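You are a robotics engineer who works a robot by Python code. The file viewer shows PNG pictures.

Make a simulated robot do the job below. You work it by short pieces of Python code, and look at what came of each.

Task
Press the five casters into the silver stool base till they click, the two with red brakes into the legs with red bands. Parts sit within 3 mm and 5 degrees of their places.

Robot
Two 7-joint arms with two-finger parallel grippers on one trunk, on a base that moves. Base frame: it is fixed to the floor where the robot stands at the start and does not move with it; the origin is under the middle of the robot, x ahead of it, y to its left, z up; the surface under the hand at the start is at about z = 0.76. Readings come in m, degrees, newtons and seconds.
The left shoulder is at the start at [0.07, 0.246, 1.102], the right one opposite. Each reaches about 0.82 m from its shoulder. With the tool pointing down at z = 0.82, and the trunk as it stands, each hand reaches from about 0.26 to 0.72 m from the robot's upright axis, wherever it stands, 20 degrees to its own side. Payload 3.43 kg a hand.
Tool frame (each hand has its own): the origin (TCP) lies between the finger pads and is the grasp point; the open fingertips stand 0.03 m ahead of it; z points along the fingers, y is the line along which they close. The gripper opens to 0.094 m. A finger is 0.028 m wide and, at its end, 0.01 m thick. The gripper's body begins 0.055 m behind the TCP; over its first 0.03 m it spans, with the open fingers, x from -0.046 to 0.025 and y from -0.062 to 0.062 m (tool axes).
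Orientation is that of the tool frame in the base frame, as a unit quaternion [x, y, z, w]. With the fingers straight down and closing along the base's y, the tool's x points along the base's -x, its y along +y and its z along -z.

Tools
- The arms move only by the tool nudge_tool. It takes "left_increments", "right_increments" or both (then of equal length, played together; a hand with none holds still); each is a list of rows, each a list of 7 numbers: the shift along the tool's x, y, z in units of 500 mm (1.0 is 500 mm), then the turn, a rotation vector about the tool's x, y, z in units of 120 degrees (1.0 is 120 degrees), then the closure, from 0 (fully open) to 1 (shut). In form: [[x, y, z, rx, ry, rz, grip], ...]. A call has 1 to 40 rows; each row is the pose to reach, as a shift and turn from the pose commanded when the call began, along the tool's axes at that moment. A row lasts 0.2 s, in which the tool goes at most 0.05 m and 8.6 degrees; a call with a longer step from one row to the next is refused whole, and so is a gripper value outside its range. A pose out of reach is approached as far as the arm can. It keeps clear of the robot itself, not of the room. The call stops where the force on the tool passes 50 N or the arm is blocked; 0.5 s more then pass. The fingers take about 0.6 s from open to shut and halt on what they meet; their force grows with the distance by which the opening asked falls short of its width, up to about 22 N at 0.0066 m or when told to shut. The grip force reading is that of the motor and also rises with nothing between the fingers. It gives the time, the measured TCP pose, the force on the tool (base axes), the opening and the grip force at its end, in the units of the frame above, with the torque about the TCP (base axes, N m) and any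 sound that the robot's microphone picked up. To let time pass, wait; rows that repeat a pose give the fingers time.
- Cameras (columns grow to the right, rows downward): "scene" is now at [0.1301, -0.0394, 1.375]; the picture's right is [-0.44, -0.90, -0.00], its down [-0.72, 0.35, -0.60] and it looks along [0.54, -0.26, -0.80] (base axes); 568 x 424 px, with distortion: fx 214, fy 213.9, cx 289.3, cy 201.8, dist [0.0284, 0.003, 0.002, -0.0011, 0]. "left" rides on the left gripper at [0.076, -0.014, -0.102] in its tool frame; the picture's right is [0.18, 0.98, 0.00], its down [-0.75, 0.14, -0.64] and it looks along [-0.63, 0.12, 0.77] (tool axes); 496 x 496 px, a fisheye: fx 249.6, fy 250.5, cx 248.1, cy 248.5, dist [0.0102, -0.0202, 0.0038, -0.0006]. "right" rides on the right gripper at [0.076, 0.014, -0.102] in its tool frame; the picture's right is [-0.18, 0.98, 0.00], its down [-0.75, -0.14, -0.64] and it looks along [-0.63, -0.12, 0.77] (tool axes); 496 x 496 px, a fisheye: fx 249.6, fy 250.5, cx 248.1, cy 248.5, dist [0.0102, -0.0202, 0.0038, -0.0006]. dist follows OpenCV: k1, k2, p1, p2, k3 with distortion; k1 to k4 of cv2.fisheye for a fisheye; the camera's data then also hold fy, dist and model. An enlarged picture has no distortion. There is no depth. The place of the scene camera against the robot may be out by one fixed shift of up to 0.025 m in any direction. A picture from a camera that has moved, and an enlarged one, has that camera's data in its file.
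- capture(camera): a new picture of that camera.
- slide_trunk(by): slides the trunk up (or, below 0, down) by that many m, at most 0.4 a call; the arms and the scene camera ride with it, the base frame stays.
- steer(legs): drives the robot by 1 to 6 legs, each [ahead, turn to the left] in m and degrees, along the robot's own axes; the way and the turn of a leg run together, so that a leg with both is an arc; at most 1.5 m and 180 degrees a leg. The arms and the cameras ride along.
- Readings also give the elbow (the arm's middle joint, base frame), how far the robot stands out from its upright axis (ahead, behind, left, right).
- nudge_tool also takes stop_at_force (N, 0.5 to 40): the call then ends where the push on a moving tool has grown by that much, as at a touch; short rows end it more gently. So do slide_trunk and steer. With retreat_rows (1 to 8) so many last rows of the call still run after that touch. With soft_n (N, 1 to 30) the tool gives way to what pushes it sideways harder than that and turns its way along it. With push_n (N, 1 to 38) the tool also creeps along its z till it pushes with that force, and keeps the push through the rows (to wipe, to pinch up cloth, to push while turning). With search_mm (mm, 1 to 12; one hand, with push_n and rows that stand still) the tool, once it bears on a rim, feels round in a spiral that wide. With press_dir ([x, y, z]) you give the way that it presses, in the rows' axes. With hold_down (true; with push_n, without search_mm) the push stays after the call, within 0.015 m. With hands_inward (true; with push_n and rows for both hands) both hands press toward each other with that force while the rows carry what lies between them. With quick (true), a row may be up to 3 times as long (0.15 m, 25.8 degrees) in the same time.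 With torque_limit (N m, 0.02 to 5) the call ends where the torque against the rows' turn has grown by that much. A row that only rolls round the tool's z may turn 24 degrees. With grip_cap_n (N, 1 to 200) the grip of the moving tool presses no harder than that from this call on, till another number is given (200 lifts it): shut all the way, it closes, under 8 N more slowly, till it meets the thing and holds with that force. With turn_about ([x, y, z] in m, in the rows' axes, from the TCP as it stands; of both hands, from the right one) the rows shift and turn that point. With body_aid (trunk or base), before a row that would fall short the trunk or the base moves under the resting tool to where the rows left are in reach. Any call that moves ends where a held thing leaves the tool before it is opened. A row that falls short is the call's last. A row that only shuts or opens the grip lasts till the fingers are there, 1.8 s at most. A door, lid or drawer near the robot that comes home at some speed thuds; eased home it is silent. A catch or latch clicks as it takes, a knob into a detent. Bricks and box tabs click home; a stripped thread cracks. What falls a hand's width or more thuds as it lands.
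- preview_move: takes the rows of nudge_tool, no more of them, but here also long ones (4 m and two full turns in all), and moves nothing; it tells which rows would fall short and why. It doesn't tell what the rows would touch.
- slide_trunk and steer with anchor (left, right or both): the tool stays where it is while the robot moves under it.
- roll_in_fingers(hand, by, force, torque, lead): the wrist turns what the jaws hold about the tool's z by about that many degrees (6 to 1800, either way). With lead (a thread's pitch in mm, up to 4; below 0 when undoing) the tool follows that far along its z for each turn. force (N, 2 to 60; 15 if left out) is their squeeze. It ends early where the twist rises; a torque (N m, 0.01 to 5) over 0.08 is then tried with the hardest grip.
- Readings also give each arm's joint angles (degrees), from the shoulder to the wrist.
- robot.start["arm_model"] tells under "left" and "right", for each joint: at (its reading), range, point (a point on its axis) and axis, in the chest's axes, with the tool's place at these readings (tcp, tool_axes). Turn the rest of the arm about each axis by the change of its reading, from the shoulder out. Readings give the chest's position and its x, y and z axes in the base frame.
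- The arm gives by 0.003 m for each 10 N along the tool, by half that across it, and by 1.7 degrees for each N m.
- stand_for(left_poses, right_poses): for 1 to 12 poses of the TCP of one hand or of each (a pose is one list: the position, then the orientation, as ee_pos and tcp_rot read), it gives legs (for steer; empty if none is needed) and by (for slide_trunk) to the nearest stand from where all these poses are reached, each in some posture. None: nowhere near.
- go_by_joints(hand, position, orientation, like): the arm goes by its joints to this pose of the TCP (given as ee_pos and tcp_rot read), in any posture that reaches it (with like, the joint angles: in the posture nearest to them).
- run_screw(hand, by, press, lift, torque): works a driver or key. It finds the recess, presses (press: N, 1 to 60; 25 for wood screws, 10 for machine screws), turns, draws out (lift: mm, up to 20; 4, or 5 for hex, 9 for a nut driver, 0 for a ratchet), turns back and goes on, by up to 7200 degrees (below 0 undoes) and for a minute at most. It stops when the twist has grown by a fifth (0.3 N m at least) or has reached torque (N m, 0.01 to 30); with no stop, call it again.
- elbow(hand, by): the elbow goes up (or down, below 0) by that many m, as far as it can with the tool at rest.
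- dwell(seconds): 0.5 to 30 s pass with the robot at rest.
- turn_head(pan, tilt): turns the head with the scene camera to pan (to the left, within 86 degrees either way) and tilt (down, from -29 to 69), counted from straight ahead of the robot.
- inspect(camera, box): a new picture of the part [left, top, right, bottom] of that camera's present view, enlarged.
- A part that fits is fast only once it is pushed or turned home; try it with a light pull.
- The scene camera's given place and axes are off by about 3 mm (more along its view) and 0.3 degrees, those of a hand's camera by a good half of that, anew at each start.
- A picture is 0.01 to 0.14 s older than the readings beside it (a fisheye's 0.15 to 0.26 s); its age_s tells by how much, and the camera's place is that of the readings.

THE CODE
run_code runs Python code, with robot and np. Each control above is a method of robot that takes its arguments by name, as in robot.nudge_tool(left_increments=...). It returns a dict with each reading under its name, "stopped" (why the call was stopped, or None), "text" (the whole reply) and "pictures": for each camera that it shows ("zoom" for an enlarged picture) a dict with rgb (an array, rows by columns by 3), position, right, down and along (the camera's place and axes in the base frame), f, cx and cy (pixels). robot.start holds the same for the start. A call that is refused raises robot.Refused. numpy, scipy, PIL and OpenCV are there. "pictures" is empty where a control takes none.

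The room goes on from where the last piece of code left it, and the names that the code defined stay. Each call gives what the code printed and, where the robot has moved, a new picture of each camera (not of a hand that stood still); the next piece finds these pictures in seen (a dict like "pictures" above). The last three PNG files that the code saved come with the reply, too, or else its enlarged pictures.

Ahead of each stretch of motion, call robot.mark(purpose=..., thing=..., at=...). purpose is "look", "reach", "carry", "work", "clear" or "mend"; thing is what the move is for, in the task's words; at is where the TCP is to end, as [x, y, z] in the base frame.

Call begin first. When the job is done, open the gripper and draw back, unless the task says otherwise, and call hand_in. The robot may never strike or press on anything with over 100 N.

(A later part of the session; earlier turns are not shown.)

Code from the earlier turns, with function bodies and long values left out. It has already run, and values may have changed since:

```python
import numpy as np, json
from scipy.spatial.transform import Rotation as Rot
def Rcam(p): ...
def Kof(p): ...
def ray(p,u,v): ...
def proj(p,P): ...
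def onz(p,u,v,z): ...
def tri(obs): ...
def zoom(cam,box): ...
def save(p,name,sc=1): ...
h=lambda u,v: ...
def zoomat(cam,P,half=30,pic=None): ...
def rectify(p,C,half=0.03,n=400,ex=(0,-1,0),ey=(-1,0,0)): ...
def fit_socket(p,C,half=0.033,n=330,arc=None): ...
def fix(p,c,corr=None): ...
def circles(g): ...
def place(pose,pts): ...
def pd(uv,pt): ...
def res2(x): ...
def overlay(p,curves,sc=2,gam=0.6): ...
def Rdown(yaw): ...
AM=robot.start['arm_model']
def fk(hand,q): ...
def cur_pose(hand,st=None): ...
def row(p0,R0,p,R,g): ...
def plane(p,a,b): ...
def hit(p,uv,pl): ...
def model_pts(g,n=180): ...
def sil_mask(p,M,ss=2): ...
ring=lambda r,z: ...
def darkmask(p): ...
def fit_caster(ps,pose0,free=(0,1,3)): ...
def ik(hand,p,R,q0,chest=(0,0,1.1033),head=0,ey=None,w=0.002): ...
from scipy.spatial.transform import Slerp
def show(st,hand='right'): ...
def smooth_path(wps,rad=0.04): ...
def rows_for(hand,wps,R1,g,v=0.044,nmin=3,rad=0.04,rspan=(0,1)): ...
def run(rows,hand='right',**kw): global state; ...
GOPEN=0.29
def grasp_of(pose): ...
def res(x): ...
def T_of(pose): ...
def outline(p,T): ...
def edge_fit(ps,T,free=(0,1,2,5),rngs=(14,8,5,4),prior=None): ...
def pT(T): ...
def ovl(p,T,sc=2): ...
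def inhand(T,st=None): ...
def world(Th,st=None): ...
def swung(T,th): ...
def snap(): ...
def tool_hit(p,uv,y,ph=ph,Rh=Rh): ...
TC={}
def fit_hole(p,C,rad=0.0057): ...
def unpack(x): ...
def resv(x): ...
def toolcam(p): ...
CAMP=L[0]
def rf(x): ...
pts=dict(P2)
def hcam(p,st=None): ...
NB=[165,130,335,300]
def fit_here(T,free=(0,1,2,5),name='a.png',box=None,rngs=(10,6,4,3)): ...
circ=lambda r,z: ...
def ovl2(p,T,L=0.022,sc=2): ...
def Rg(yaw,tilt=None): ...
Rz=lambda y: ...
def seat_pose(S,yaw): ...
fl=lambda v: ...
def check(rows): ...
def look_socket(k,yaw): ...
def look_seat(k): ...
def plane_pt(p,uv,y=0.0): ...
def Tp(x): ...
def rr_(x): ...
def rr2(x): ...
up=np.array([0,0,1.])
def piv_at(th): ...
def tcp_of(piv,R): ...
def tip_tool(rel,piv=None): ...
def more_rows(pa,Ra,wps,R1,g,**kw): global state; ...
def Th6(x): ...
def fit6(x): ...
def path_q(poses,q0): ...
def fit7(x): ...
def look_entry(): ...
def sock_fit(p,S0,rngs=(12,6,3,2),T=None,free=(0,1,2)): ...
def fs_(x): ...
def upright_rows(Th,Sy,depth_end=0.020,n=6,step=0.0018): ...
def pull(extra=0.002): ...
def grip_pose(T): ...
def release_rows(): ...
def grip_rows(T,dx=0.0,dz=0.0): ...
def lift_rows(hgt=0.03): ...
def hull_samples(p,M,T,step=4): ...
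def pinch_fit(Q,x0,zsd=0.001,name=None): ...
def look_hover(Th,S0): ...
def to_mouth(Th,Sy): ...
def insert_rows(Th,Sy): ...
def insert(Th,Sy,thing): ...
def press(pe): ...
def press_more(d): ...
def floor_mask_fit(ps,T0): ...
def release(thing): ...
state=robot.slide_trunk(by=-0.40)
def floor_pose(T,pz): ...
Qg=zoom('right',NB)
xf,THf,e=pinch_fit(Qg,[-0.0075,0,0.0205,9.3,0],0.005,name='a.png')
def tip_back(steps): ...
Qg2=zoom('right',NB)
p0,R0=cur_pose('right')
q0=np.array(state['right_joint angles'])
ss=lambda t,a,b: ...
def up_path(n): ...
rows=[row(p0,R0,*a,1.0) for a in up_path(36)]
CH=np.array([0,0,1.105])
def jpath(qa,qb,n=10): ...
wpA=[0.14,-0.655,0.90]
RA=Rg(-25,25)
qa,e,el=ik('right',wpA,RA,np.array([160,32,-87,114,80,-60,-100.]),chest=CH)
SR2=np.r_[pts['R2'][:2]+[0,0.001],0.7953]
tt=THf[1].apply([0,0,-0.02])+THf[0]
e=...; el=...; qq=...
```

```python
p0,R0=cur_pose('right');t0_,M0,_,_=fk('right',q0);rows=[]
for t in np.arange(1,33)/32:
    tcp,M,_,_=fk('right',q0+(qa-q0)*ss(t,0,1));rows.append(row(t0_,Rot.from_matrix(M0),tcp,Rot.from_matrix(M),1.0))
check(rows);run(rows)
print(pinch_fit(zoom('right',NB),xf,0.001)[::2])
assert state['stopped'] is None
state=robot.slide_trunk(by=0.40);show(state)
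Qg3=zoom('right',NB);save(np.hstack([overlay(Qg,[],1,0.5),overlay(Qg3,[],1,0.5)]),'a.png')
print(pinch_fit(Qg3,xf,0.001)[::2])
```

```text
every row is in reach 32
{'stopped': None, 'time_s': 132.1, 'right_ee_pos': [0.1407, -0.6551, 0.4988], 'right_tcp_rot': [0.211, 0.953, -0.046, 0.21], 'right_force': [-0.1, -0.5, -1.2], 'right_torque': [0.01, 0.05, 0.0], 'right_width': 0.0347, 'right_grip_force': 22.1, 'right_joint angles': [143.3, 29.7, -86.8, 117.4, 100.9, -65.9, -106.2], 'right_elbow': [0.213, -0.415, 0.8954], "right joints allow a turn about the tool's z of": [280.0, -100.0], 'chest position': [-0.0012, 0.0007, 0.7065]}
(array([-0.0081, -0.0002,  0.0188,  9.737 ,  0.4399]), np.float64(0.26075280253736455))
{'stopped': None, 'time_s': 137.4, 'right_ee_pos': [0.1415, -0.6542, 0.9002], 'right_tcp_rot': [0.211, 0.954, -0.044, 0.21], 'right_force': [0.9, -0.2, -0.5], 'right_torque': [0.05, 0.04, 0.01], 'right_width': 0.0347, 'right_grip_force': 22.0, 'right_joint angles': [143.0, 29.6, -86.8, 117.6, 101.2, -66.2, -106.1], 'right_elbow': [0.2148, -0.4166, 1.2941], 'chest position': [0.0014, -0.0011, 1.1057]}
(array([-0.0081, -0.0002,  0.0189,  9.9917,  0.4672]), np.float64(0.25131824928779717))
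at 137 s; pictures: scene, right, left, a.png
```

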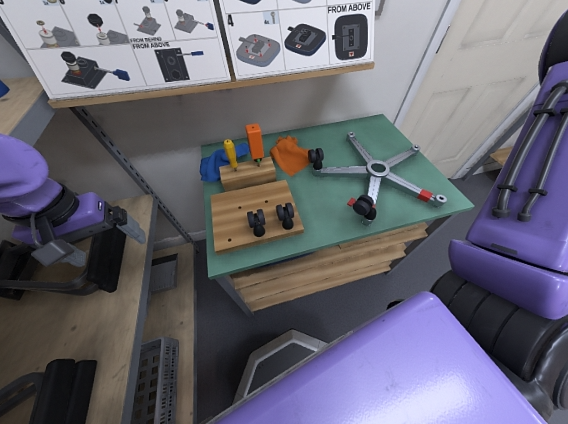

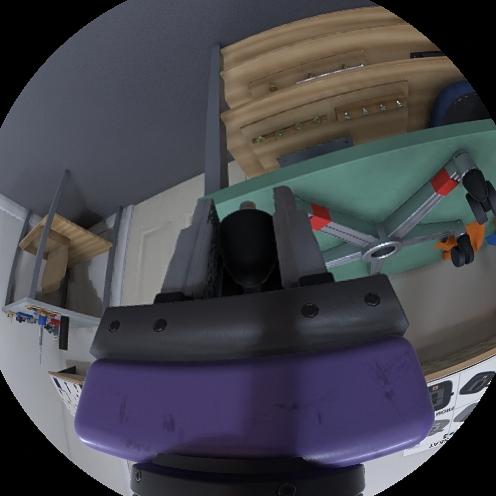

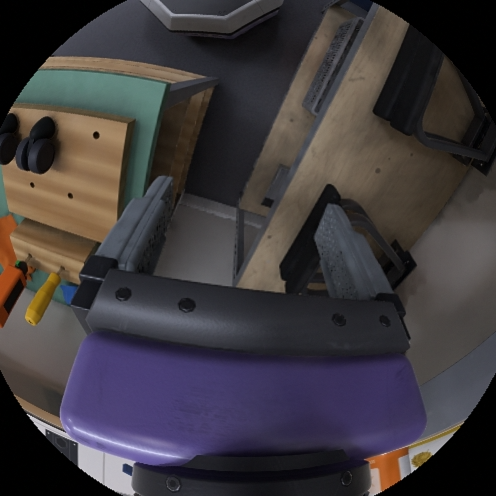

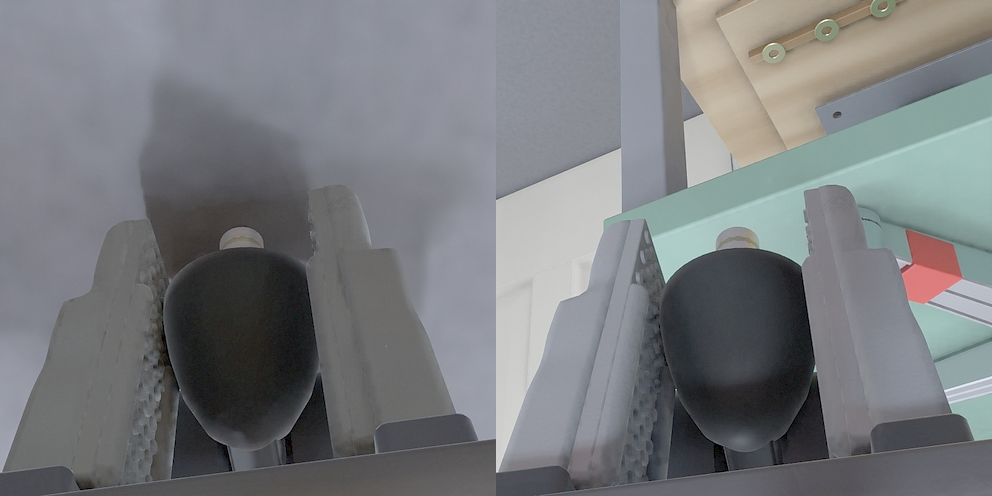

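```python
xf,THf,e=pinch_fit(Qg3,xf,0.001)
YS=-25.0;Re=Rg(YS,25);tt=THf[1].apply([0,0,-0.02])+THf[0]
hov=SR2+[0,0,0.012]-Re.apply(tt)
rows=rows_for('right',[hov+[0,0,0.03],hov],Re,1.0,v=0.028,rad=0.04);check(rows)
robot.mark(purpose='carry',thing='recovered caster with red brake',at=fl(SR2-[0,0,0.02]-Rg(YS,10).apply(tt)))
run(rows)
xn,THn,e=pinch_fit(zoom('right',NB),xf,name='a.png');print(xf,xn,e)
Sy,tip=look_hover(THf,SR2)
```

```text
every row is in reach 10
{'stopped': None, 'time_s': 139.7, 'right_ee_pos': [0.2909, -0.679, 0.8449], 'right_tcp_rot': [0.21, 0.953, -0.049, 0.212], 'right_force': [-0.2, 0.2, -1.8], 'right_torque': [0.01, -0.01, -0.02], 'right_width': 0.0347, 'right_grip_force': 22.2, 'right_joint angles': [131.3, 29.0, -63.1, 103.8, 102.7, -50.9, -95.4], 'right_elbow': [0.2564, -0.4102, 1.253], "right joints allow a turn about the tool's z of": [270.0, -110.0], 'chest position': [-0.0, -0.0001, 1.1065]}
[-0.0081 -0.0002  0.0189  9.9917  0.4672] [-0.0081 -0.0002  0.0188 10.1208  0.4415] 0.2890877014495382
socket [ 0.3113 -0.6874  0.7941] 0.48 238 tip-socket [-0.0002 -0.0012  0.0132] axis [-0.2613 -0.0044  0.9653]
at 140 s; pictures: scene, right, a.png, b.png
```

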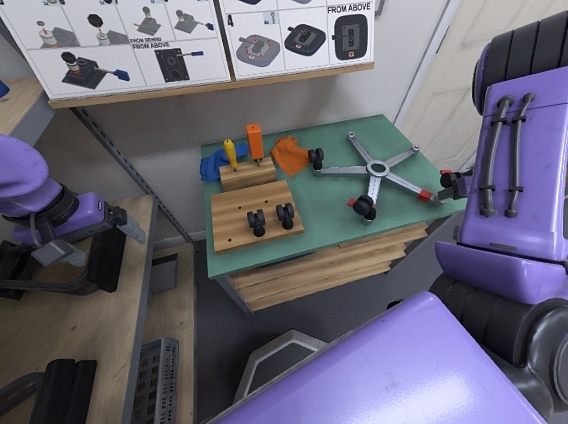

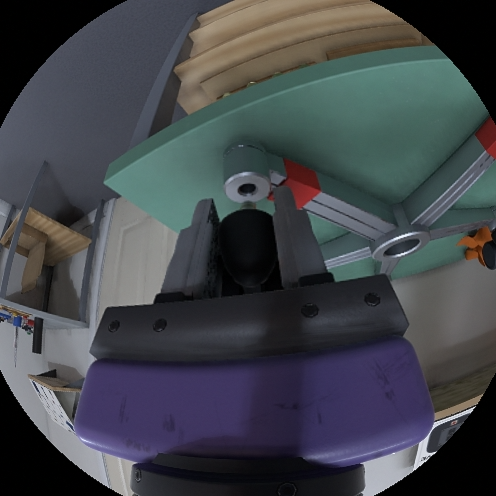

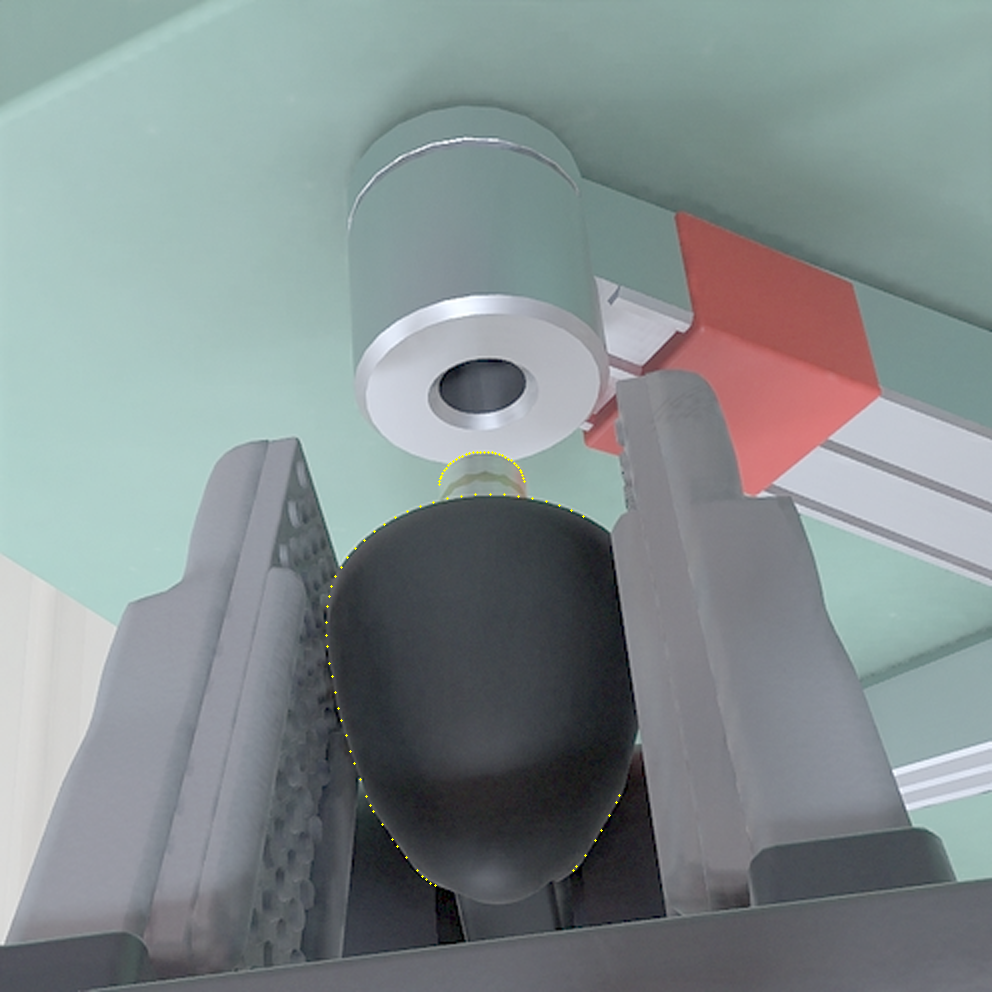

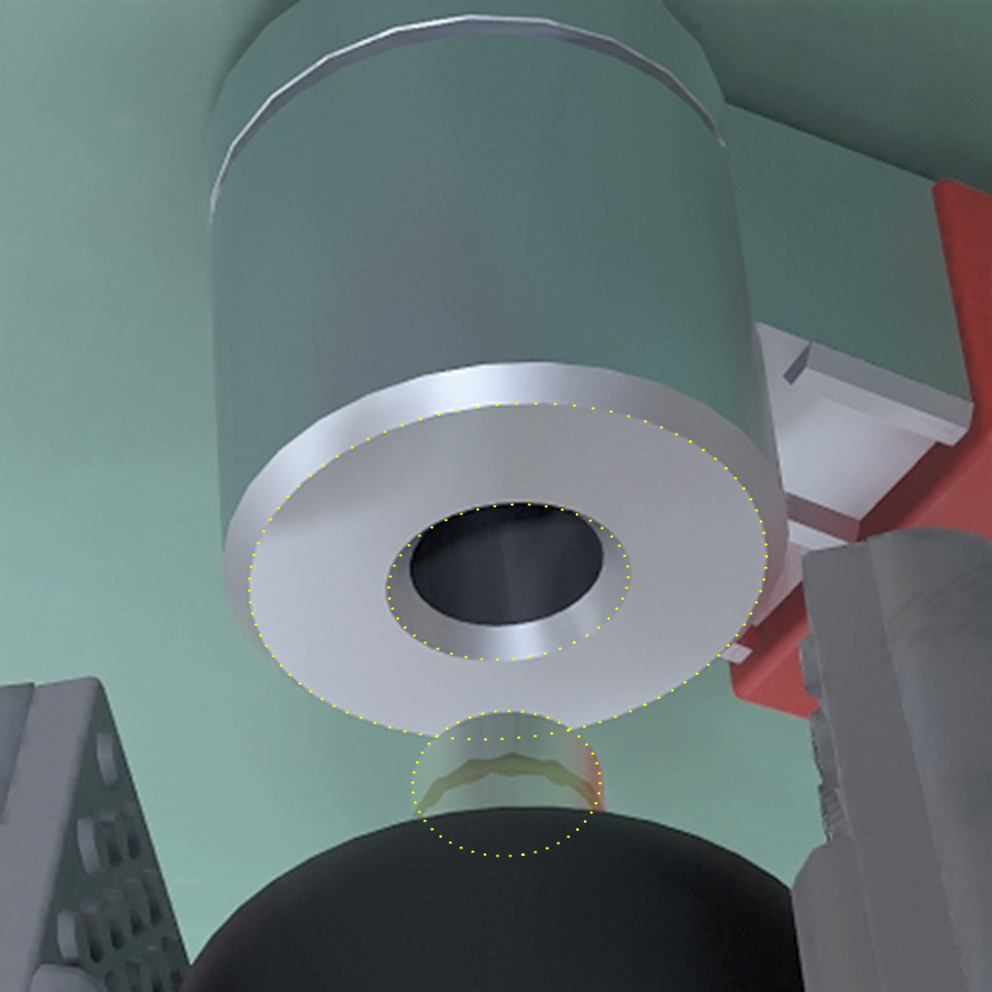

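```python
Sy,tip=to_mouth(THf,Sy)
err=Rz(-YS).apply(tip-Sy)
if state['stopped'] is None and abs(err[1])<0.0012 and abs(err[0]-0.0007)<0.002:
    pe=insert(THf,Sy,'recovered caster with red brake')
```

```text
move [ 0.0009  0.0012 -0.0112]
{'stopped': None, 'time_s': 141.2, 'right_ee_pos': [0.293, -0.6775, 0.8339], 'right_tcp_rot': [0.21, 0.953, -0.049, 0.212], 'right_force': [-0.5, -0.4, -0.9], 'right_torque': [0.02, 0.01, -0.02], 'right_width': 0.0347, 'right_grip_force': 22.1, 'right_joint angles': [130.3, 30.2, -61.4, 103.2, 103.7, -49.6, -97.0], 'right_elbow': [0.2615, -0.4149, 1.2508], "right joints allow a turn about the tool's z of": [270.0, -110.0], 'chest position': [-0.0001, -0.0, 1.1065]}
socket [ 0.3114 -0.6871  0.7954] 0.27 165 tip-socket [0.0011 0.0008 0.0009] axis [-0.2613 -0.0044  0.9653]
every row is in reach 15
{'stopped': None, 'time_s': 144.7, 'right_ee_pos': [0.3009, -0.6822, 0.8174], 'right_tcp_rot': [0.213, 0.973, -0.025, 0.086], 'right_force': [-0.2, -1.0, 1.3], 'right_torque': [0.08, 0.01, 0.0], 'right_width': 0.0347, 'right_grip_force': 21.8, 'right_joint angles': [118.3, 26.8, -59.8, 92.5, 86.8, -55.1, -70.0], 'right_elbow': [0.2947, -0.4027, 1.2089], "right joints allow a turn about the tool's z of": [240.0, -100.0], 'chest position': [-0.0013, -0.0009, 1.1047]}
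from seat [-0.0005 -0.0001  0.0001]
at 145 s; pictures: scene, right, b.png, a.png
```

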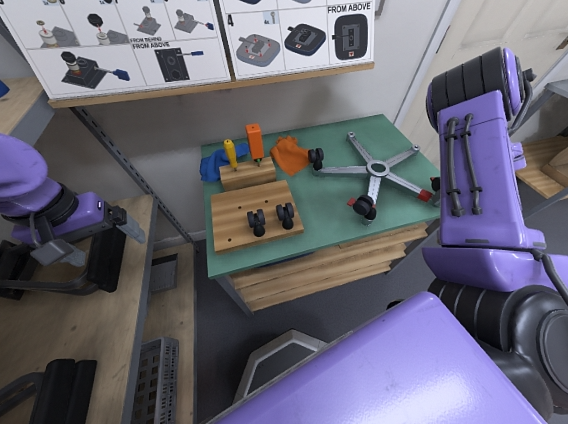

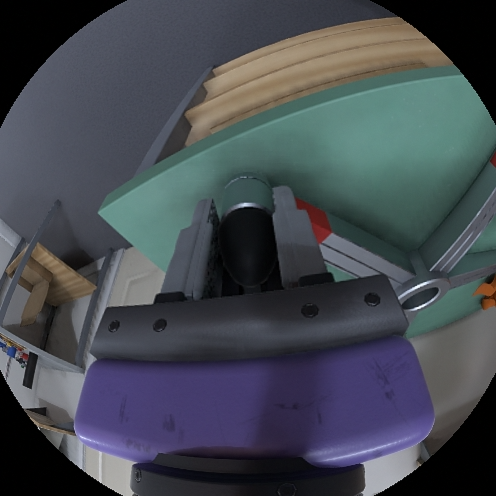

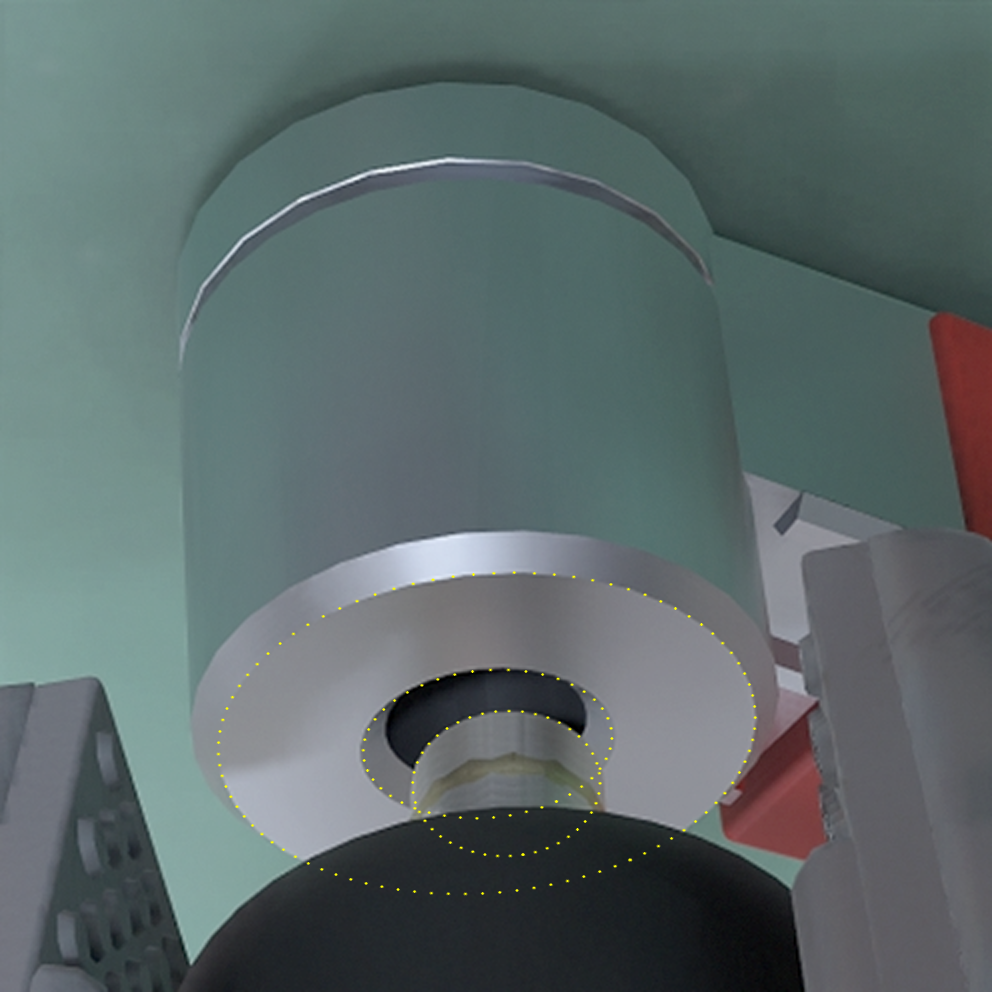

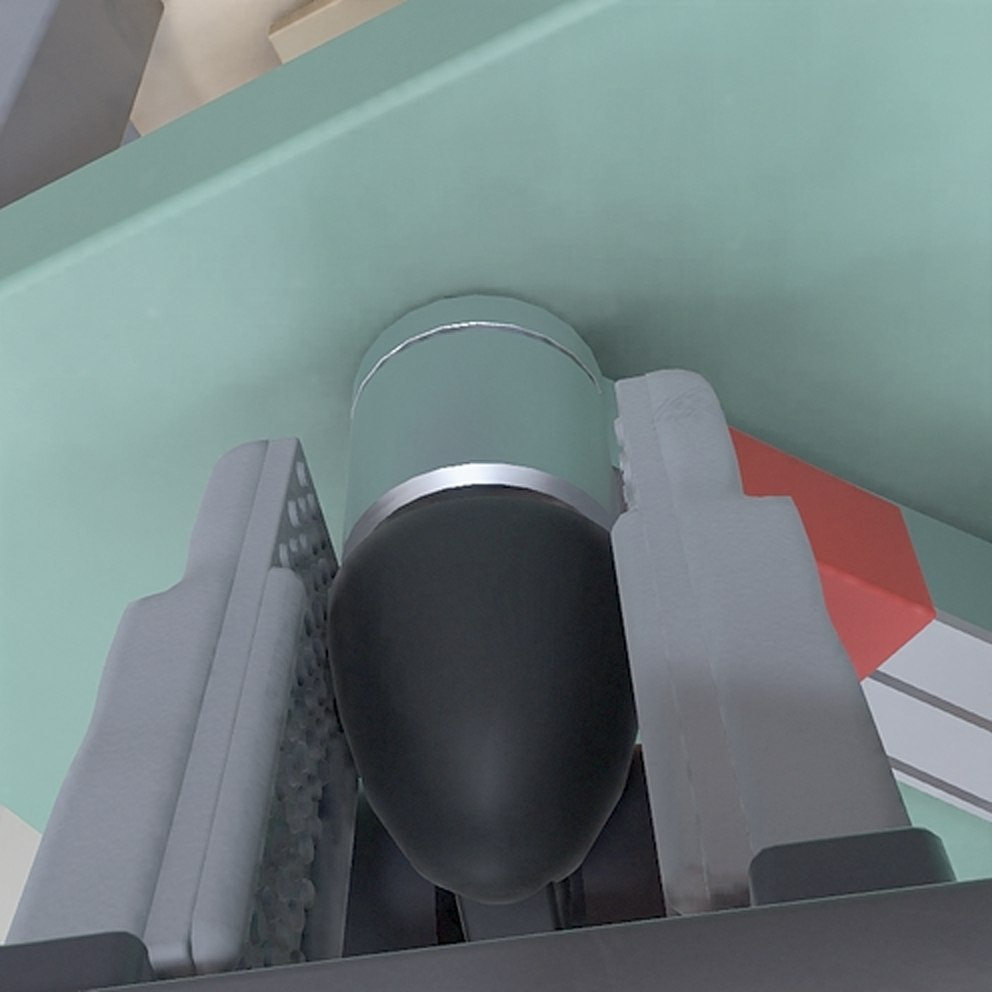

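```python
def press(d=0.009):
    p0,R0=cur_pose('right')
    rows=[row(p0,R0,p0-up*d*i/5,R0,1.0) for i in range(1,6)];rows+=[rows[-1]]*2
    run(rows,stop_at_force=30);print('from seat',cur_pose('right')[0]-pe,'heard',state.get('heard'))
def pull_by(d):
    p0,R0=cur_pose('right')
    rows=[row(p0,R0,p0+up*d*f,R0,1.0) for f in (0.4,0.75,1,1,1)]
    run(rows);print('rose',cur_pose('right')[0]-p0)
press(0.008)
if state.get('heard') and state['stopped'] is None: pull_by(0.010)
save(overlay(zoom('right',NB),[],2,0.6),'a.png')
```

```text
{'stopped': None, 'time_s': 146.4, 'left_mean force': [0.16, -0.14, -0.18], 'right_ee_pos': [0.3007, -0.6829, 0.8162], 'right_tcp_rot': [0.213, 0.973, -0.027, 0.09], 'right_force': [0.0, -1.0, 14.1], 'right_mean force': [0.28, 0.27, 15.1], 'right_torque': [0.07, -0.19, -0.03], 'right_width': 0.0347, 'right_grip_force': 22.5, 'right_joint angles': [118.2, 27.6, -59.3, 91.9, 86.9, -54.6, -70.5], 'right_elbow': [0.2919, -0.402, 1.2047], "right joints allow a turn about the tool's z of": [240.0, -100.0], 'chest position': [-0.0005, 0.002, 1.1052], 'heard': 'snap'}
from seat [-0.0007 -0.0008 -0.0011] heard snap
{'stopped': None, 'time_s': 147.5, 'left_mean force': [-0.09, 0.06, -0.36], 'right_ee_pos': [0.3009, -0.683, 0.8164], 'right_tcp_rot': [0.214, 0.973, -0.026, 0.084], 'right_force': [-1.4, 1.5, -7.8], 'right_mean force': [-0.96, 1.69, -6.34], 'right_torque': [-0.01, 0.05, 0.06], 'right_width': 0.0347, 'right_grip_force': 22.0, 'right_joint angles': [118.5, 27.0, -59.6, 92.4, 86.1, -54.8, -69.8], 'right_elbow': [0.2942, -0.3998, 1.2098], "right joints allow a turn about the tool's z of": [240.0, -100.0], 'chest position': [-0.0003, -0.0012, 1.1045]}
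rose [ 0.0002 -0.0001  0.0002]
at 148 s; pictures: scene, a.png
```

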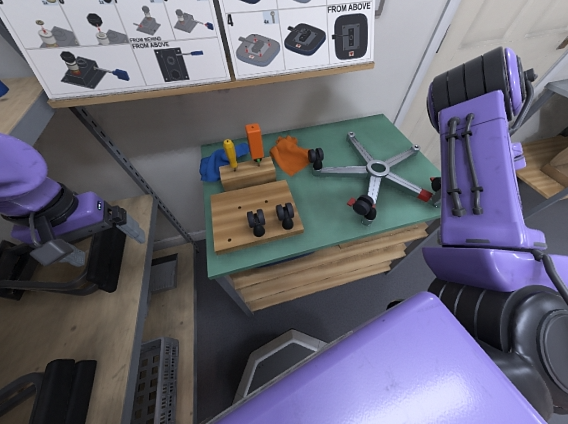

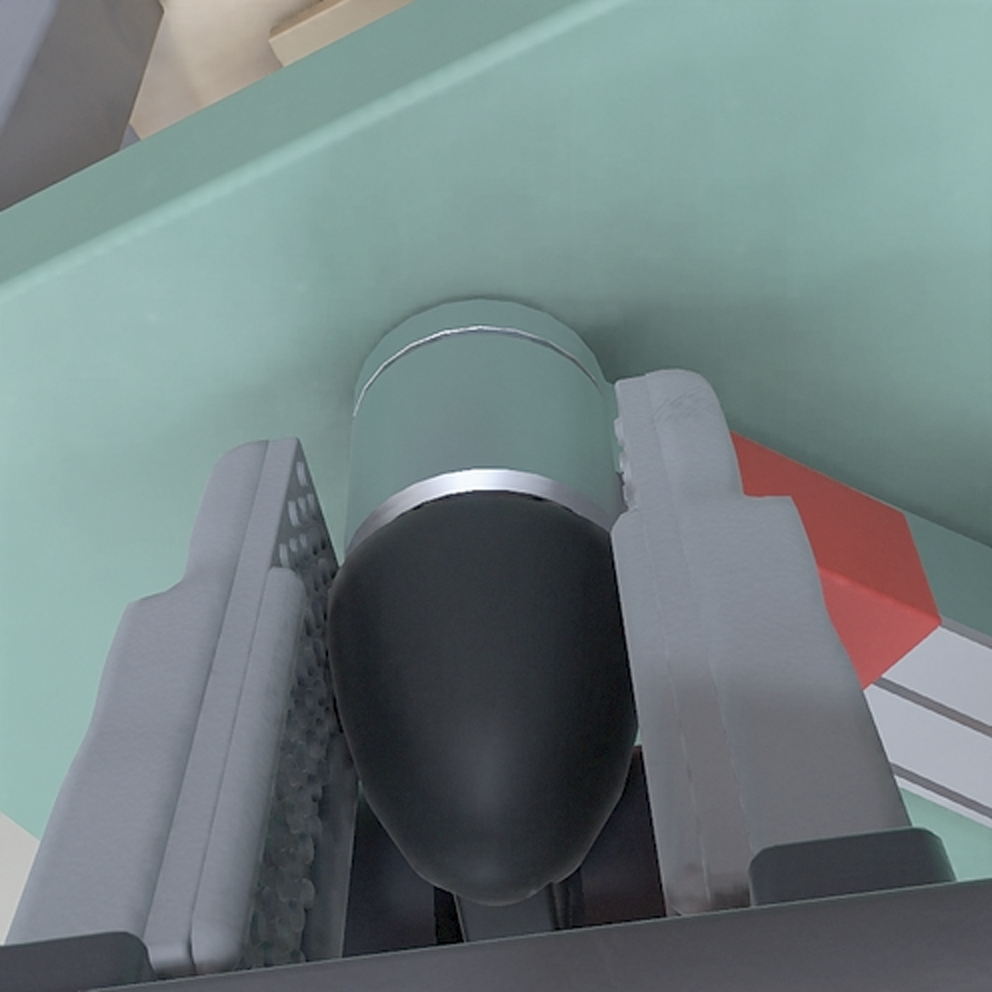

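```python
import inspect as _i
np.set_printoptions(linewidth=160)
print(np.array(AM['right']['range']).T)
q=np.array(state['right_joint angles'])
p0,R0=cur_pose('right')
st2=np.array([0.033,-0.209,1.1045]);hd2=30
pc1=TC['c1'][0]+[-0.002,-0.001,0];pc2=TC['c2'][0]+[-0.002,-0.001,0]
g1,Rr1=grip_pose((pc1,Rz(-10.3)));g2,Rr2=grip_pose((pc2,Rz(-10.3)))
print(g1,g2)
pre=Rz(-hd2).apply(g1-st2*[1,1,0])+[0,0,0.12];Rpre=Rz(-hd2)*Rr1
print(pre)
def seg(pa,Ra,pb,Rb,q,chest,head,n=8):
    sl=Slerp([0,1],Rot.concatenate([Ra,Rb]));worst=0
    for f in np.arange(1,n+1)/n:
        q,e,el=ik('right',pa+(pb-pa)*f,sl(f),q,chest=chest,head=head);worst=max(worst,e)
    print(q.round(0),'err',round(worst*1000,1),'elbow',el.round(3));return q
ch0=np.array(state['chest position'])
q=seg(p0,R0,p0+up*0.1,R0,q,ch0,0)
q=seg(p0+up*0.1,R0,pre,Rpre,q,ch0,0)
q=seg(g1+up*0.12,Rr1,g1,Rr1,q,st2,hd2);qc1=q
for nm in 'BC':
  for yaw in (-10,-25,-40,-55):
    print(nm,yaw)
    ps=pts[nm]+Rz(yaw).apply([-0.012,0,0.021])
    q=seg(g1+up*0.09,Rg(-10.3,21),ps+up*0.09,Rg(yaw,24),qc1,st2,hd2)
    q=seg(ps+up*0.09,Rg(yaw,24),ps-up*0.01,Rg(yaw,9),q,st2,hd2,3)
```

```text
[[ -66.  -23. -147.    2. -164. -164. -172.]
 [ 170.  147.  147.  144.  164.  164.  172.]]
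[ 0.4325 -0.1804  0.8218] [ 0.4486 -0.091   0.8218]
[ 0.3603 -0.175   0.9418]
[127.  19. -70.  95.  82. -66. -60.] err 0.0 elbow [ 0.287 -0.368  1.256]
[168.   9.  20. 136. -20. -42.  95.] err 24.0 elbow [ 0.156 -0.285  1.38 ]
[146.  -4.  16. 134. -43. -16. 106.] err 0.0 elbow [ 0.361 -0.27   1.329]
B -10
[168.  48. -45.  89. -22. -30.   9.] err 13.2 elbow [ 0.381 -0.556  1.275]
[144.  61. -25.  70. -19. -47.  12.] err 0.0 elbow [ 0.432 -0.561  1.194]
B -25
[168.  49. -41.  90. -42. -34.  43.] err 10.5 elbow [ 0.382 -0.557  1.273]
[148.  66. -20.  71. -35. -51.  39.] err 0.0 elbow [ 0.422 -0.579  1.182]
B -40
[165.  49. -36.  89. -50. -41.  69.] err 8.4 elbow [ 0.391 -0.551  1.27 ]
[146.  67. -16.  70. -40. -55.  59.] err 0.0 elbow [ 0.422 -0.581  1.175]
B -55
[155.  44. -33.  86. -42. -44.  83.] err 6.6 elbow [ 0.413 -0.518  1.274]
[140.  62. -15.  69. -33. -54.  72.] err 0.0 elbow [ 0.437 -0.56   1.184]
C -10
[161.  43. -88.  92.  71. -49. -77.] err 58.8 elbow [ 0.38  -0.545  1.287]
[142.  56. -74.  79.  60. -50. -61.] err 0.0 elbow [ 0.424 -0.562  1.21 ]
C -25
[157.  40. -86.  96.  73. -42. -67.] err 57.0 elbow [ 0.392 -0.525  1.292]
[138.  53. -72.  81.  62. -47. -48.] err 0.0 elbow [ 0.433 -0.55   1.211]
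C -40
[151.  37. -83.  99.  73. -36. -52.] err 54.8 elbow [ 0.407 -0.504  1.291]
[135.  51. -71.  82.  63. -46. -33.] err 0.0 elbow [ 0.442 -0.538  1.209]
C -55
[152.  35. -79. 100.  57. -28. -27.] err 51.7 elbow [ 0.406 -0.498  1.296]
[139.  52. -70.  83.  52. -42. -12.] err 0.0 elbow [ 0.435 -0.543  1.217]
at 148 s; pictures: none, as the robot has not moved
```

```python
rng_=np.random.default_rng(0)
RG_=np.array(AM['right']['range'])
def manifold(p,R,chest,head,n=40):
    out=[]
    for i in range(n):
        q0=rng_.uniform(RG_[:,0],RG_[:,1]);q0[5]=-abs(q0[5])*0.6;q0[0]=rng_.uniform(40,165);q0[1]=rng_.uniform(-10,90)
        q,e,el=ik('right',p,R,q0,chest=chest,head=head,w=0.0002)
        if e<0.0005 and q[5]<0: out.append(np.r_[q.round(0),el.round(2)])
    out=np.array(out);return out[np.argsort(out[:,2])] if len(out) else out
np.set_printoptions(suppress=True)
for nm,p,R in [('c1',g1,Rr1),('c1 lifted',g1+up*0.09,Rg(-10.3,21)),('c2',g2,Rr2),('c2 lifted',g2+up*0.07,Rg(-10.3,21)),('B',pts['B']+[-0.02,0.005,0.06],Rg(-25,24)),('C',pts['C']+[-0.02,0.01,0.06],Rg(-40,24))]:
    print(nm);print(manifold(p,R,st2,hd2,24))
```

```text
c1
[[150.   -21.    12.   134.    36.   -13.    32.     0.3   -0.22   1.32]
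 [150.   -19.    12.   134.    29.   -12.    38.     0.31  -0.22   1.33]
 [150.   -19.    12.   134.    29.   -12.    39.     0.31  -0.22   1.33]
 [149.   -13.    13.   134.    -7.   -11.    71.     0.33  -0.24   1.33]
 [148.   -11.    14.   134.   -13.   -12.    77.     0.33  -0.24   1.33]
 [146.    -4.    16.   134.   -44.   -16.   107.     0.36  -0.27   1.33]
 [137.    21.    24.   134.   -73.   -41.   136.     0.44  -0.36   1.29]
 [134.    26.    27.   134.   -75.   -48.   138.     0.46  -0.38   1.27]
 [133.    29.    29.   134.   -76.   -51.   139.     0.46  -0.39   1.26]
 [117.    46.    44.   134.   -79.   -73.   145.     0.49  -0.45   1.19]
 [ 90.    57.    71.   134.   -80.   -95.   148.     0.49  -0.49   1.1 ]
 [ 89.    57.    73.   134.   -80.   -96.   149.     0.49  -0.49   1.09]]
c1 lifted
[[ 167.     -4.     25.    141.    -46.    -30.    122.      0.28   -0.31    1.38]
 [ 168.     -6.     25.    141.    -43.    -29.    120.      0.27   -0.31    1.38]
 [ 168.     -6.     25.    141.    -43.    -29.    120.      0.27   -0.31    1.38]
 [ 168.     -6.     25.    141.    -43.    -29.    120.      0.27   -0.31    1.38]
 [ 167.     -4.     25.    141.    -46.    -30.    123.      0.28   -0.31    1.38]
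 [ 168.     -6.     25.    141.    -43.    -29.    120.      0.27   -0.31    1.38]
 [ 168.     -6.     25.    141.    -44.    -29.    121.      0.27   -0.31    1.38]
 [ 168.     -6.     25.    141.    -43.    -29.    120.      0.27   -0.31    1.38]
 [ 152.     22.     33.    141.    -66.    -60.    147.      0.39   -0.39    1.34]
 [ 144.     33.     40.    141.    -68.    -74.    153.      0.43   -0.42    1.3 ]
 [ 140.     36.     42.    141.    -68.    -78.    155.      0.44   -0.43    1.28]
 [ 129.     44.     51.    141.    -69.    -92.    159.      0.47   -0.45    1.23]
 [ 111.     51.     67.    141.    -68.   -109.    164.      0.49   -0.47    1.17]
 [ 106.     52.     72.    141.    -67.   -113.    166.      0.49   -0.47    1.15]
 [  96.     54.     81.    141.    -66.   -120.    169.      0.49   -0.48    1.12]
 [  56.     50.    117.    141.    -50.   -162.   -170.      0.47   -0.47    1.  ]]
c2
[[ 144.    -21.     17.    117.      7.    -24.     72.      0.32   -0.2     1.31]
 [ 144.    -21.     17.    117.      7.    -24.     71.      0.32   -0.2     1.31]
 [ 144.    -20.     18.    117.      4.    -24.     74.      0.32   -0.2     1.31]
 [ 144.    -20.     18.    117.      4.    -24.     74.      0.32   -0.2     1.31]
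 [ 144.    -19.     18.    117.     -0.    -24.     78.      0.33   -0.21    1.31]
 [ 142.    -15.     20.    117.    -12.    -25.     88.      0.34   -0.22    1.31]
 [ 139.     -7.     23.    117.    -32.    -29.    105.      0.37   -0.24    1.3 ]
 [ 139.     -7.     23.    117.    -32.    -29.    106.      0.37   -0.24    1.3 ]
 [ 139.     -7.     23.    117.    -32.    -29.    106.      0.37   -0.24    1.3 ]
 [ 133.      5.     30.    117.    -51.    -39.    123.      0.42   -0.28    1.28]
 [ 129.     11.     34.    117.    -58.    -46.    130.      0.44   -0.3     1.27]
 [ 128.     13.     35.    117.    -59.    -48.    131.      0.45   -0.31    1.26]
 [  51.     36.    114.    117.    -77.   -131.    157.      0.46   -0.42    0.96]]
c2 lifted
[[ 159.    -20.     27.    123.    -24.    -31.    109.      0.27   -0.23    1.35]
 [ 159.    -20.     27.    123.    -22.    -30.    107.      0.26   -0.23    1.34]
 [ 160.    -21.     27.    123.    -21.    -30.    107.      0.26   -0.23    1.34]
 [ 160.    -21.     27.    123.    -21.    -30.    106.      0.26   -0.23    1.34]
 [ 159.    -19.     27.    123.    -24.    -31.    110.      0.27   -0.23    1.35]
 [ 157.    -16.     28.    123.    -31.    -33.    116.      0.28   -0.24    1.35]
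 [ 157.    -16.     28.    123.    -31.    -33.    116.      0.28   -0.24    1.35]
 [ 155.    -13.     29.    123.    -36.    -35.    121.      0.3    -0.25    1.35]
 [ 155.    -13.     29.    123.    -38.    -36.    122.      0.3    -0.25    1.35]
 [ 146.      2.     35.    123.    -55.    -50.    139.      0.37   -0.29    1.33]
 [ 138.     12.     42.    123.    -62.    -64.    148.      0.42   -0.32    1.3 ]
 [ 134.     16.     45.    123.    -64.    -70.    151.      0.44   -0.33    1.29]
 [ 129.     20.     49.    123.    -65.    -77.    154.      0.46   -0.34    1.26]
 [ 121.     26.     56.    123.    -67.    -87.    158.      0.48   -0.36    1.23]
 [ 112.     30.     63.    123.    -69.    -97.    161.      0.49   -0.37    1.19]
 [  99.     35.     76.    123.    -69.   -111.    165.      0.51   -0.38    1.14]]
B
[[ 91.     7.   -77.    91.   127.   -71.   -30.     0.49  -0.3    1.1 ]
 [121.    20.   -56.    91.    85.   -37.   -41.     0.48  -0.38   1.23]
 [123.    22.   -55.    91.    82.   -35.   -41.     0.48  -0.39   1.23]
 [132.    28.   -50.    91.    61.   -26.   -34.     0.46  -0.42   1.25]
 [133.    28.   -49.    91.    59.   -25.   -33.     0.46  -0.43   1.26]
 [152.    44.   -42.    91.   -19.   -19.    23.     0.42  -0.52   1.27]
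 [164.    53.   -40.    91.   -52.   -28.    49.     0.39  -0.57   1.25]
 [158.    49.   -40.    91.   -40.   -23.    39.     0.41  -0.54   1.26]
 [163.    52.   -40.    91.   -50.   -27.    48.     0.4   -0.56   1.25]
 [168.    56.   -40.    91.   -57.   -31.    53.     0.39  -0.58   1.24]
 [159.    49.   -40.    91.   -41.   -23.    40.     0.41  -0.55   1.26]
 [127.   109.    52.    91.   -94.   -83.    68.     0.32  -0.65   1.05]
 [122.   108.    56.    91.   -93.   -81.    68.     0.32  -0.66   1.06]
 [115.   107.    60.    91.   -92.   -79.    68.     0.32  -0.66   1.07]
 [104.   105.    67.    91.   -90.   -75.    68.     0.32  -0.66   1.08]]
C
[[ -14.     28.    -98.    100.   -115.   -123.     42.      0.25   -0.55    0.87]
 [  -9.     27.    -97.    100.   -119.   -126.     40.      0.27   -0.54    0.86]
 [  19.     25.    -91.    100.   -144.   -128.     19.      0.36   -0.48    0.87]
 [  31.     25.    -88.    100.   -158.   -124.      6.      0.4    -0.45    0.89]
 [  35.     26.    -87.    100.   -162.   -122.      3.      0.41   -0.45    0.9 ]
 [  35.     26.    -87.    100.   -162.   -122.      3.      0.41   -0.45    0.9 ]
 [ 164.     44.    -82.    100.     60.    -21.    -57.      0.38   -0.55    1.28]
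 [ 167.     45.    -82.    100.     56.    -20.    -55.      0.37   -0.56    1.28]
 [ 163.     44.    -82.    100.     62.    -22.    -58.      0.38   -0.55    1.28]
 [ 157.     44.    -81.    100.     72.    -26.    -62.      0.39   -0.54    1.28]
 [ 156.     43.    -81.    100.     74.    -26.    -63.      0.4    -0.54    1.28]
 [ 130.     40.    -78.    100.    102.    -47.    -64.      0.46   -0.49    1.23]
 [ 104.     35.    -77.    100.    125.    -68.    -54.      0.5    -0.44    1.15]
 [  52.    135.     84.    100.    -73.    -39.     48.      0.2    -0.66    1.22]
 [   0.    134.     95.    100.     19.    -14.    -28.      0.33   -0.58    1.29]
 [   1.    134.     95.    100.     17.    -14.    -27.      0.33   -0.58    1.29]]
at 148 s; pictures: none, as the robot has not moved
```

```python
st2=np.array([0.022,-0.27,1.1045]);hd2=26
pre=Rz(-hd2).apply(g1-st2*[1,1,0])+[0,0,0.11];Rpre=Rz(-hd2)*Rr1
print(pre,'left hand',Rz(hd2).apply([0.46,0.2,0])+st2*[1,1,0])
for nm,p,R in [('c1',g1,Rr1),('c1 lifted',g1+up*0.09,Rg(-10.3,21)),('c2',g2,Rr2),('B',pts['B']+[-0.02,0.005,0.06],Rg(-15,24)),('Bs',pts['B']+[-0.012,0.003,0.01],Rg(-15,9)),('C',pts['C']+[-0.02,0.01,0.06],Rg(-30,24))]:
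    print(nm);print(manifold(p,R,st2,hd2,12))
rows=rows_for('right',[p0+up*0.115,pre],Rpre,GOPEN,v=0.046,rad=0.03,rspan=(0.2,1))
print(robot.preview_move(right_increments=rows)['text'],len(rows))
```

```text
[ 0.4083 -0.0995  0.9318] left hand [0.3478 0.1114 0.    ]
c1
[[144.   -16.    21.   119.   -10.   -23.    83.     0.32  -0.3    1.31]
 [135.     3.    29.   119.   -51.   -37.   120.     0.39  -0.36   1.29]
 [134.     4.    30.   119.   -52.   -38.   121.     0.4   -0.36   1.29]
 [132.     8.    32.   119.   -56.   -42.   126.     0.41  -0.38   1.28]
 [129.    11.    35.   119.   -60.   -46.   129.     0.42  -0.39   1.27]
 [ 94.    37.    70.   119.   -75.   -90.   146.     0.48  -0.49   1.11]]
c1 lifted
[[164.   -18.    30.   126.   -21.   -31.   104.     0.24  -0.32   1.36]
 [144.    10.    41.   126.   -58.   -60.   142.     0.37  -0.41   1.33]
 [143.    11.    42.   126.   -58.   -62.   143.     0.38  -0.41   1.32]
 [130.    23.    53.   126.   -64.   -80.   152.     0.43  -0.44   1.27]]
c2
[[136.   -21.    24.    99.    -7.   -36.    90.     0.33  -0.27   1.28]
 [126.    -5.    35.    99.   -39.   -47.   116.     0.4   -0.32   1.25]
 [122.     1.    41.    99.   -47.   -54.   123.     0.42  -0.33   1.24]
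 [119.     4.    43.    99.   -51.   -57.   126.     0.43  -0.34   1.23]
 [107.    14.    56.    99.   -62.   -73.   136.     0.46  -0.38   1.17]
 [105.    15.    58.    99.   -63.   -75.   137.     0.47  -0.38   1.17]
 [ 95.    20.    70.    99.   -68.   -87.   142.     0.48  -0.4    1.12]]
B
[[  28.     16.   -136.     92.   -144.   -122.     34.      0.37   -0.49    0.87]
 [ 109.      2.    -60.     92.    106.    -52.    -43.      0.46   -0.37    1.18]
 [ 130.     19.    -41.     92.     61.    -25.    -38.      0.44   -0.47    1.26]
 [ 134.     24.    -37.     92.     44.    -21.    -28.      0.43   -0.49    1.27]
 [ 101.     93.     68.     92.    -89.    -72.     66.      0.33   -0.72    1.1 ]
 [  95.     93.     74.     92.    -88.    -71.     66.      0.33   -0.72    1.1 ]
 [  40.     94.    126.     92.    -87.    -68.     66.      0.33   -0.71    1.11]]
Bs
[[  43.     14.   -127.     73.   -162.   -123.     26.      0.41   -0.45    0.91]
 [ 125.     37.    -24.     73.     14.    -41.      6.      0.45   -0.54    1.21]
 [ 125.     38.    -23.     73.     11.    -41.      8.      0.45   -0.54    1.21]
 [ 130.     69.     13.     73.    -52.    -60.     47.      0.4    -0.66    1.15]
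 [ 117.     77.     37.     73.    -62.    -69.     52.      0.39   -0.67    1.12]
 [  63.     81.    103.     73.    -72.    -80.     56.      0.38   -0.68    1.08]]
C
[[  30.     14.    -98.    109.   -149.   -132.     10.      0.36   -0.48    0.87]
 [  92.     16.    -77.    109.    141.    -83.    -53.      0.48   -0.44    1.11]
 [ 106.     20.    -73.    109.    128.    -69.    -63.      0.48   -0.46    1.17]
 [ 168.     39.    -71.    109.     49.    -12.    -60.      0.33   -0.62    1.3 ]
 [ 167.     39.    -70.    109.     51.    -12.    -62.      0.33   -0.62    1.3 ]
 [ 123.     25.    -70.    109.    112.    -51.    -73.      0.45   -0.5     1.23]
 [ 122.    141.     70.    109.    -96.    -93.     55.      0.13   -0.72    0.99]]
right hand would fall short: row 16, 17, 18, 19, 20, 21, 22, 23 (row 16: the arm would meet the robot's body; short by 0.027 m and 1.0 degrees; another posture of the arm reaches the last pose; with body_aid the robot looks for a place from which the rows are in reach) 23
at 148 s; pictures: scene
```

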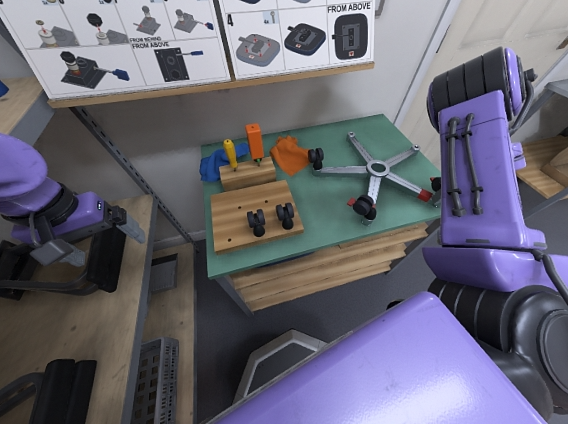

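```python
release('recovered caster with red brake')
p0,R0=cur_pose('right')
tgt=p0+[0.01,0.03,0.145]
robot.mark(purpose='clear',thing='caster with red brake',at=fl(tgt))
rows=rows_for('right',[p0+up*0.08,tgt],R0,GOPEN,v=0.04,rad=0.03);check(rows);run(rows)
q=np.array(state['right_joint angles'])
pre[2]=0.95
qe,e,el=ik('right',pre,Rpre,np.array([115,25,60,115,-70,-75,140.]),chest=np.array(state['chest position']));print(qe,e,el)
for f in np.linspace(0,1,9):
    t,M,P,_=fk('right',q+(qe-q)*f);print((t+state['chest position']).round(3),M[:,2].round(2),(P[3]+state['chest position']).round(2))
```

```text
{'stopped': None, 'time_s': 148.5, 'right_ee_pos': [0.3008, -0.6832, 0.8167], 'right_tcp_rot': [0.214, 0.973, -0.026, 0.084], 'right_force': [0.6, 0.3, -0.3], 'right_torque': [-0.02, -0.01, 0.0], 'right_width': 0.0671, 'right_grip_force': 0.0, 'right_joint angles': [118.4, 27.2, -59.6, 92.1, 85.9, -55.0, -69.5], 'right_elbow': [0.2926, -0.4002, 1.2107], "right joints allow a turn about the tool's z of": [240.0, -100.0], 'chest position': [0.0004, -0.0001, 1.1057]}
every row is in reach 6
{'stopped': None, 'time_s': 150.3, 'right_ee_pos': [0.3111, -0.6544, 0.9611], 'right_tcp_rot': [0.214, 0.973, -0.026, 0.084], 'right_force': [0.5, -0.5, 0.3], 'right_torque': [-0.01, -0.05, 0.01], 'right_width': 0.0671, 'right_grip_force': 0.0, 'right_joint angles': [131.5, 11.3, -72.7, 100.1, 79.2, -69.5, -56.0], 'right_elbow': [0.2809, -0.3332, 1.2824], "right joints allow a turn about the tool's z of": [220.0, -120.0], 'chest position': [0.0004, -0.0001, 1.106]}
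[125.3352  34.599   61.2176 121.1512 -48.6768 -86.3417 138.625 ] 4.105794354199282e-06 [ 0.285  -0.3891  1.241 ]
[ 0.311 -0.654  0.962] [ 0.15 -0.09 -0.98] [ 0.28 -0.33  1.28]
[ 0.312 -0.553  0.875] [-0.08  0.23 -0.97] [ 0.29 -0.34  1.27]
[ 0.302 -0.453  0.83 ] [-0.33  0.41 -0.85] [ 0.29 -0.35  1.26]
[ 0.29  -0.368  0.814] [-0.57  0.42 -0.71] [ 0.3  -0.36  1.25]
[ 0.285 -0.303  0.816] [-0.72  0.28 -0.63] [ 0.3  -0.36  1.25]
[ 0.294 -0.251  0.827] [-0.73  0.08 -0.67] [ 0.3  -0.37  1.24]
[ 0.321 -0.204  0.846] [-0.59 -0.08 -0.8 ] [ 0.29 -0.37  1.24]
[ 0.363 -0.153  0.884] [-0.3  -0.14 -0.94] [ 0.29 -0.38  1.24]
[ 0.408 -0.099  0.95 ] [ 0.08 -0.06 -0.99] [ 0.29 -0.39  1.24]
at 150 s; pictures: scene, right
```

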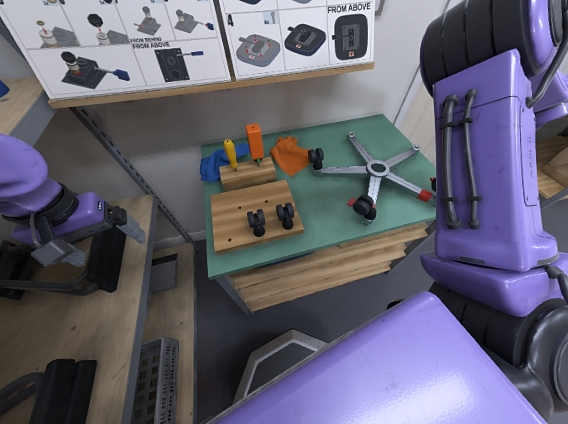

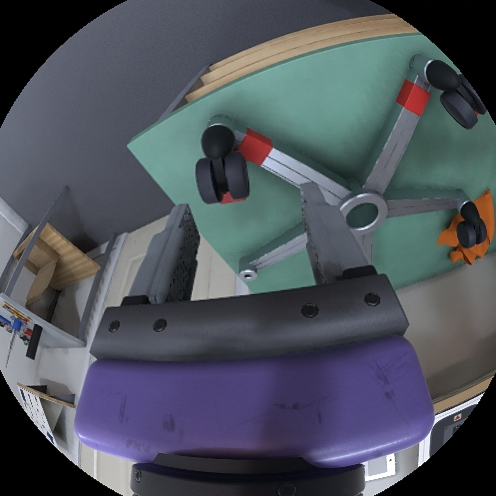

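```python
p0,R0=cur_pose('right')
for via in ([0.45,-0.42,0.95],[0.52,-0.42,0.94],[0.58,-0.35,0.94]):
  for pz in (0.93,):
    pre[2]=pz
    rows=rows_for('right',[np.array(via),pre],Rpre,GOPEN,v=0.046,rad=0.15)
    print(via,robot.preview_move(right_increments=rows)['text'][:400],len(rows))
```

```text
[0.45, -0.42, 0.95] every row is in reach 20
[0.52, -0.42, 0.94] every row is in reach 21
[0.58, -0.35, 0.94] every row is in reach 22
at 150 s; pictures: scene
```

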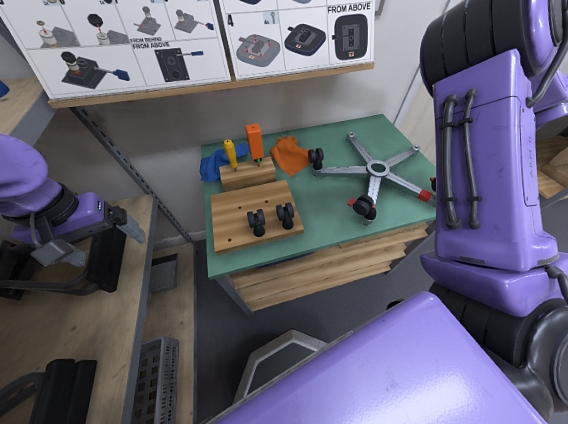

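```python
robot.mark(purpose='reach',thing='plain caster',at=fl(g1))
rows=rows_for('right',[np.array([0.45,-0.42,0.95]),pre],Rpre,GOPEN,v=0.046,rad=0.15);run(rows)
print(state['stands out'],state['robot x, y, heading'])
```

```text
{'stopped': None, 'time_s': 155.3, 'right_ee_pos': [0.4067, -0.0979, 0.9342], 'right_tcp_rot': [0.31, 0.95, -0.014, 0.049], 'right_force': [1.0, 0.3, 0.6], 'right_torque': [-0.02, 0.02, 0.0], 'right_width': 0.0671, 'right_grip_force': 0.1, 'right_joint angles': [164.6, -14.9, 22.8, 121.7, 14.1, -40.8, 70.1], 'right_elbow': [0.1687, -0.1625, 1.3631], "right joints allow a turn about the tool's z of": [10.0, -350.0], 'chest position': [0.0004, 0.0002, 1.106]}
[0.517, 0.272, 0.322, 0.313] [-0.0026, -0.0008, -0.0]
at 155 s; pictures: scene, right
```

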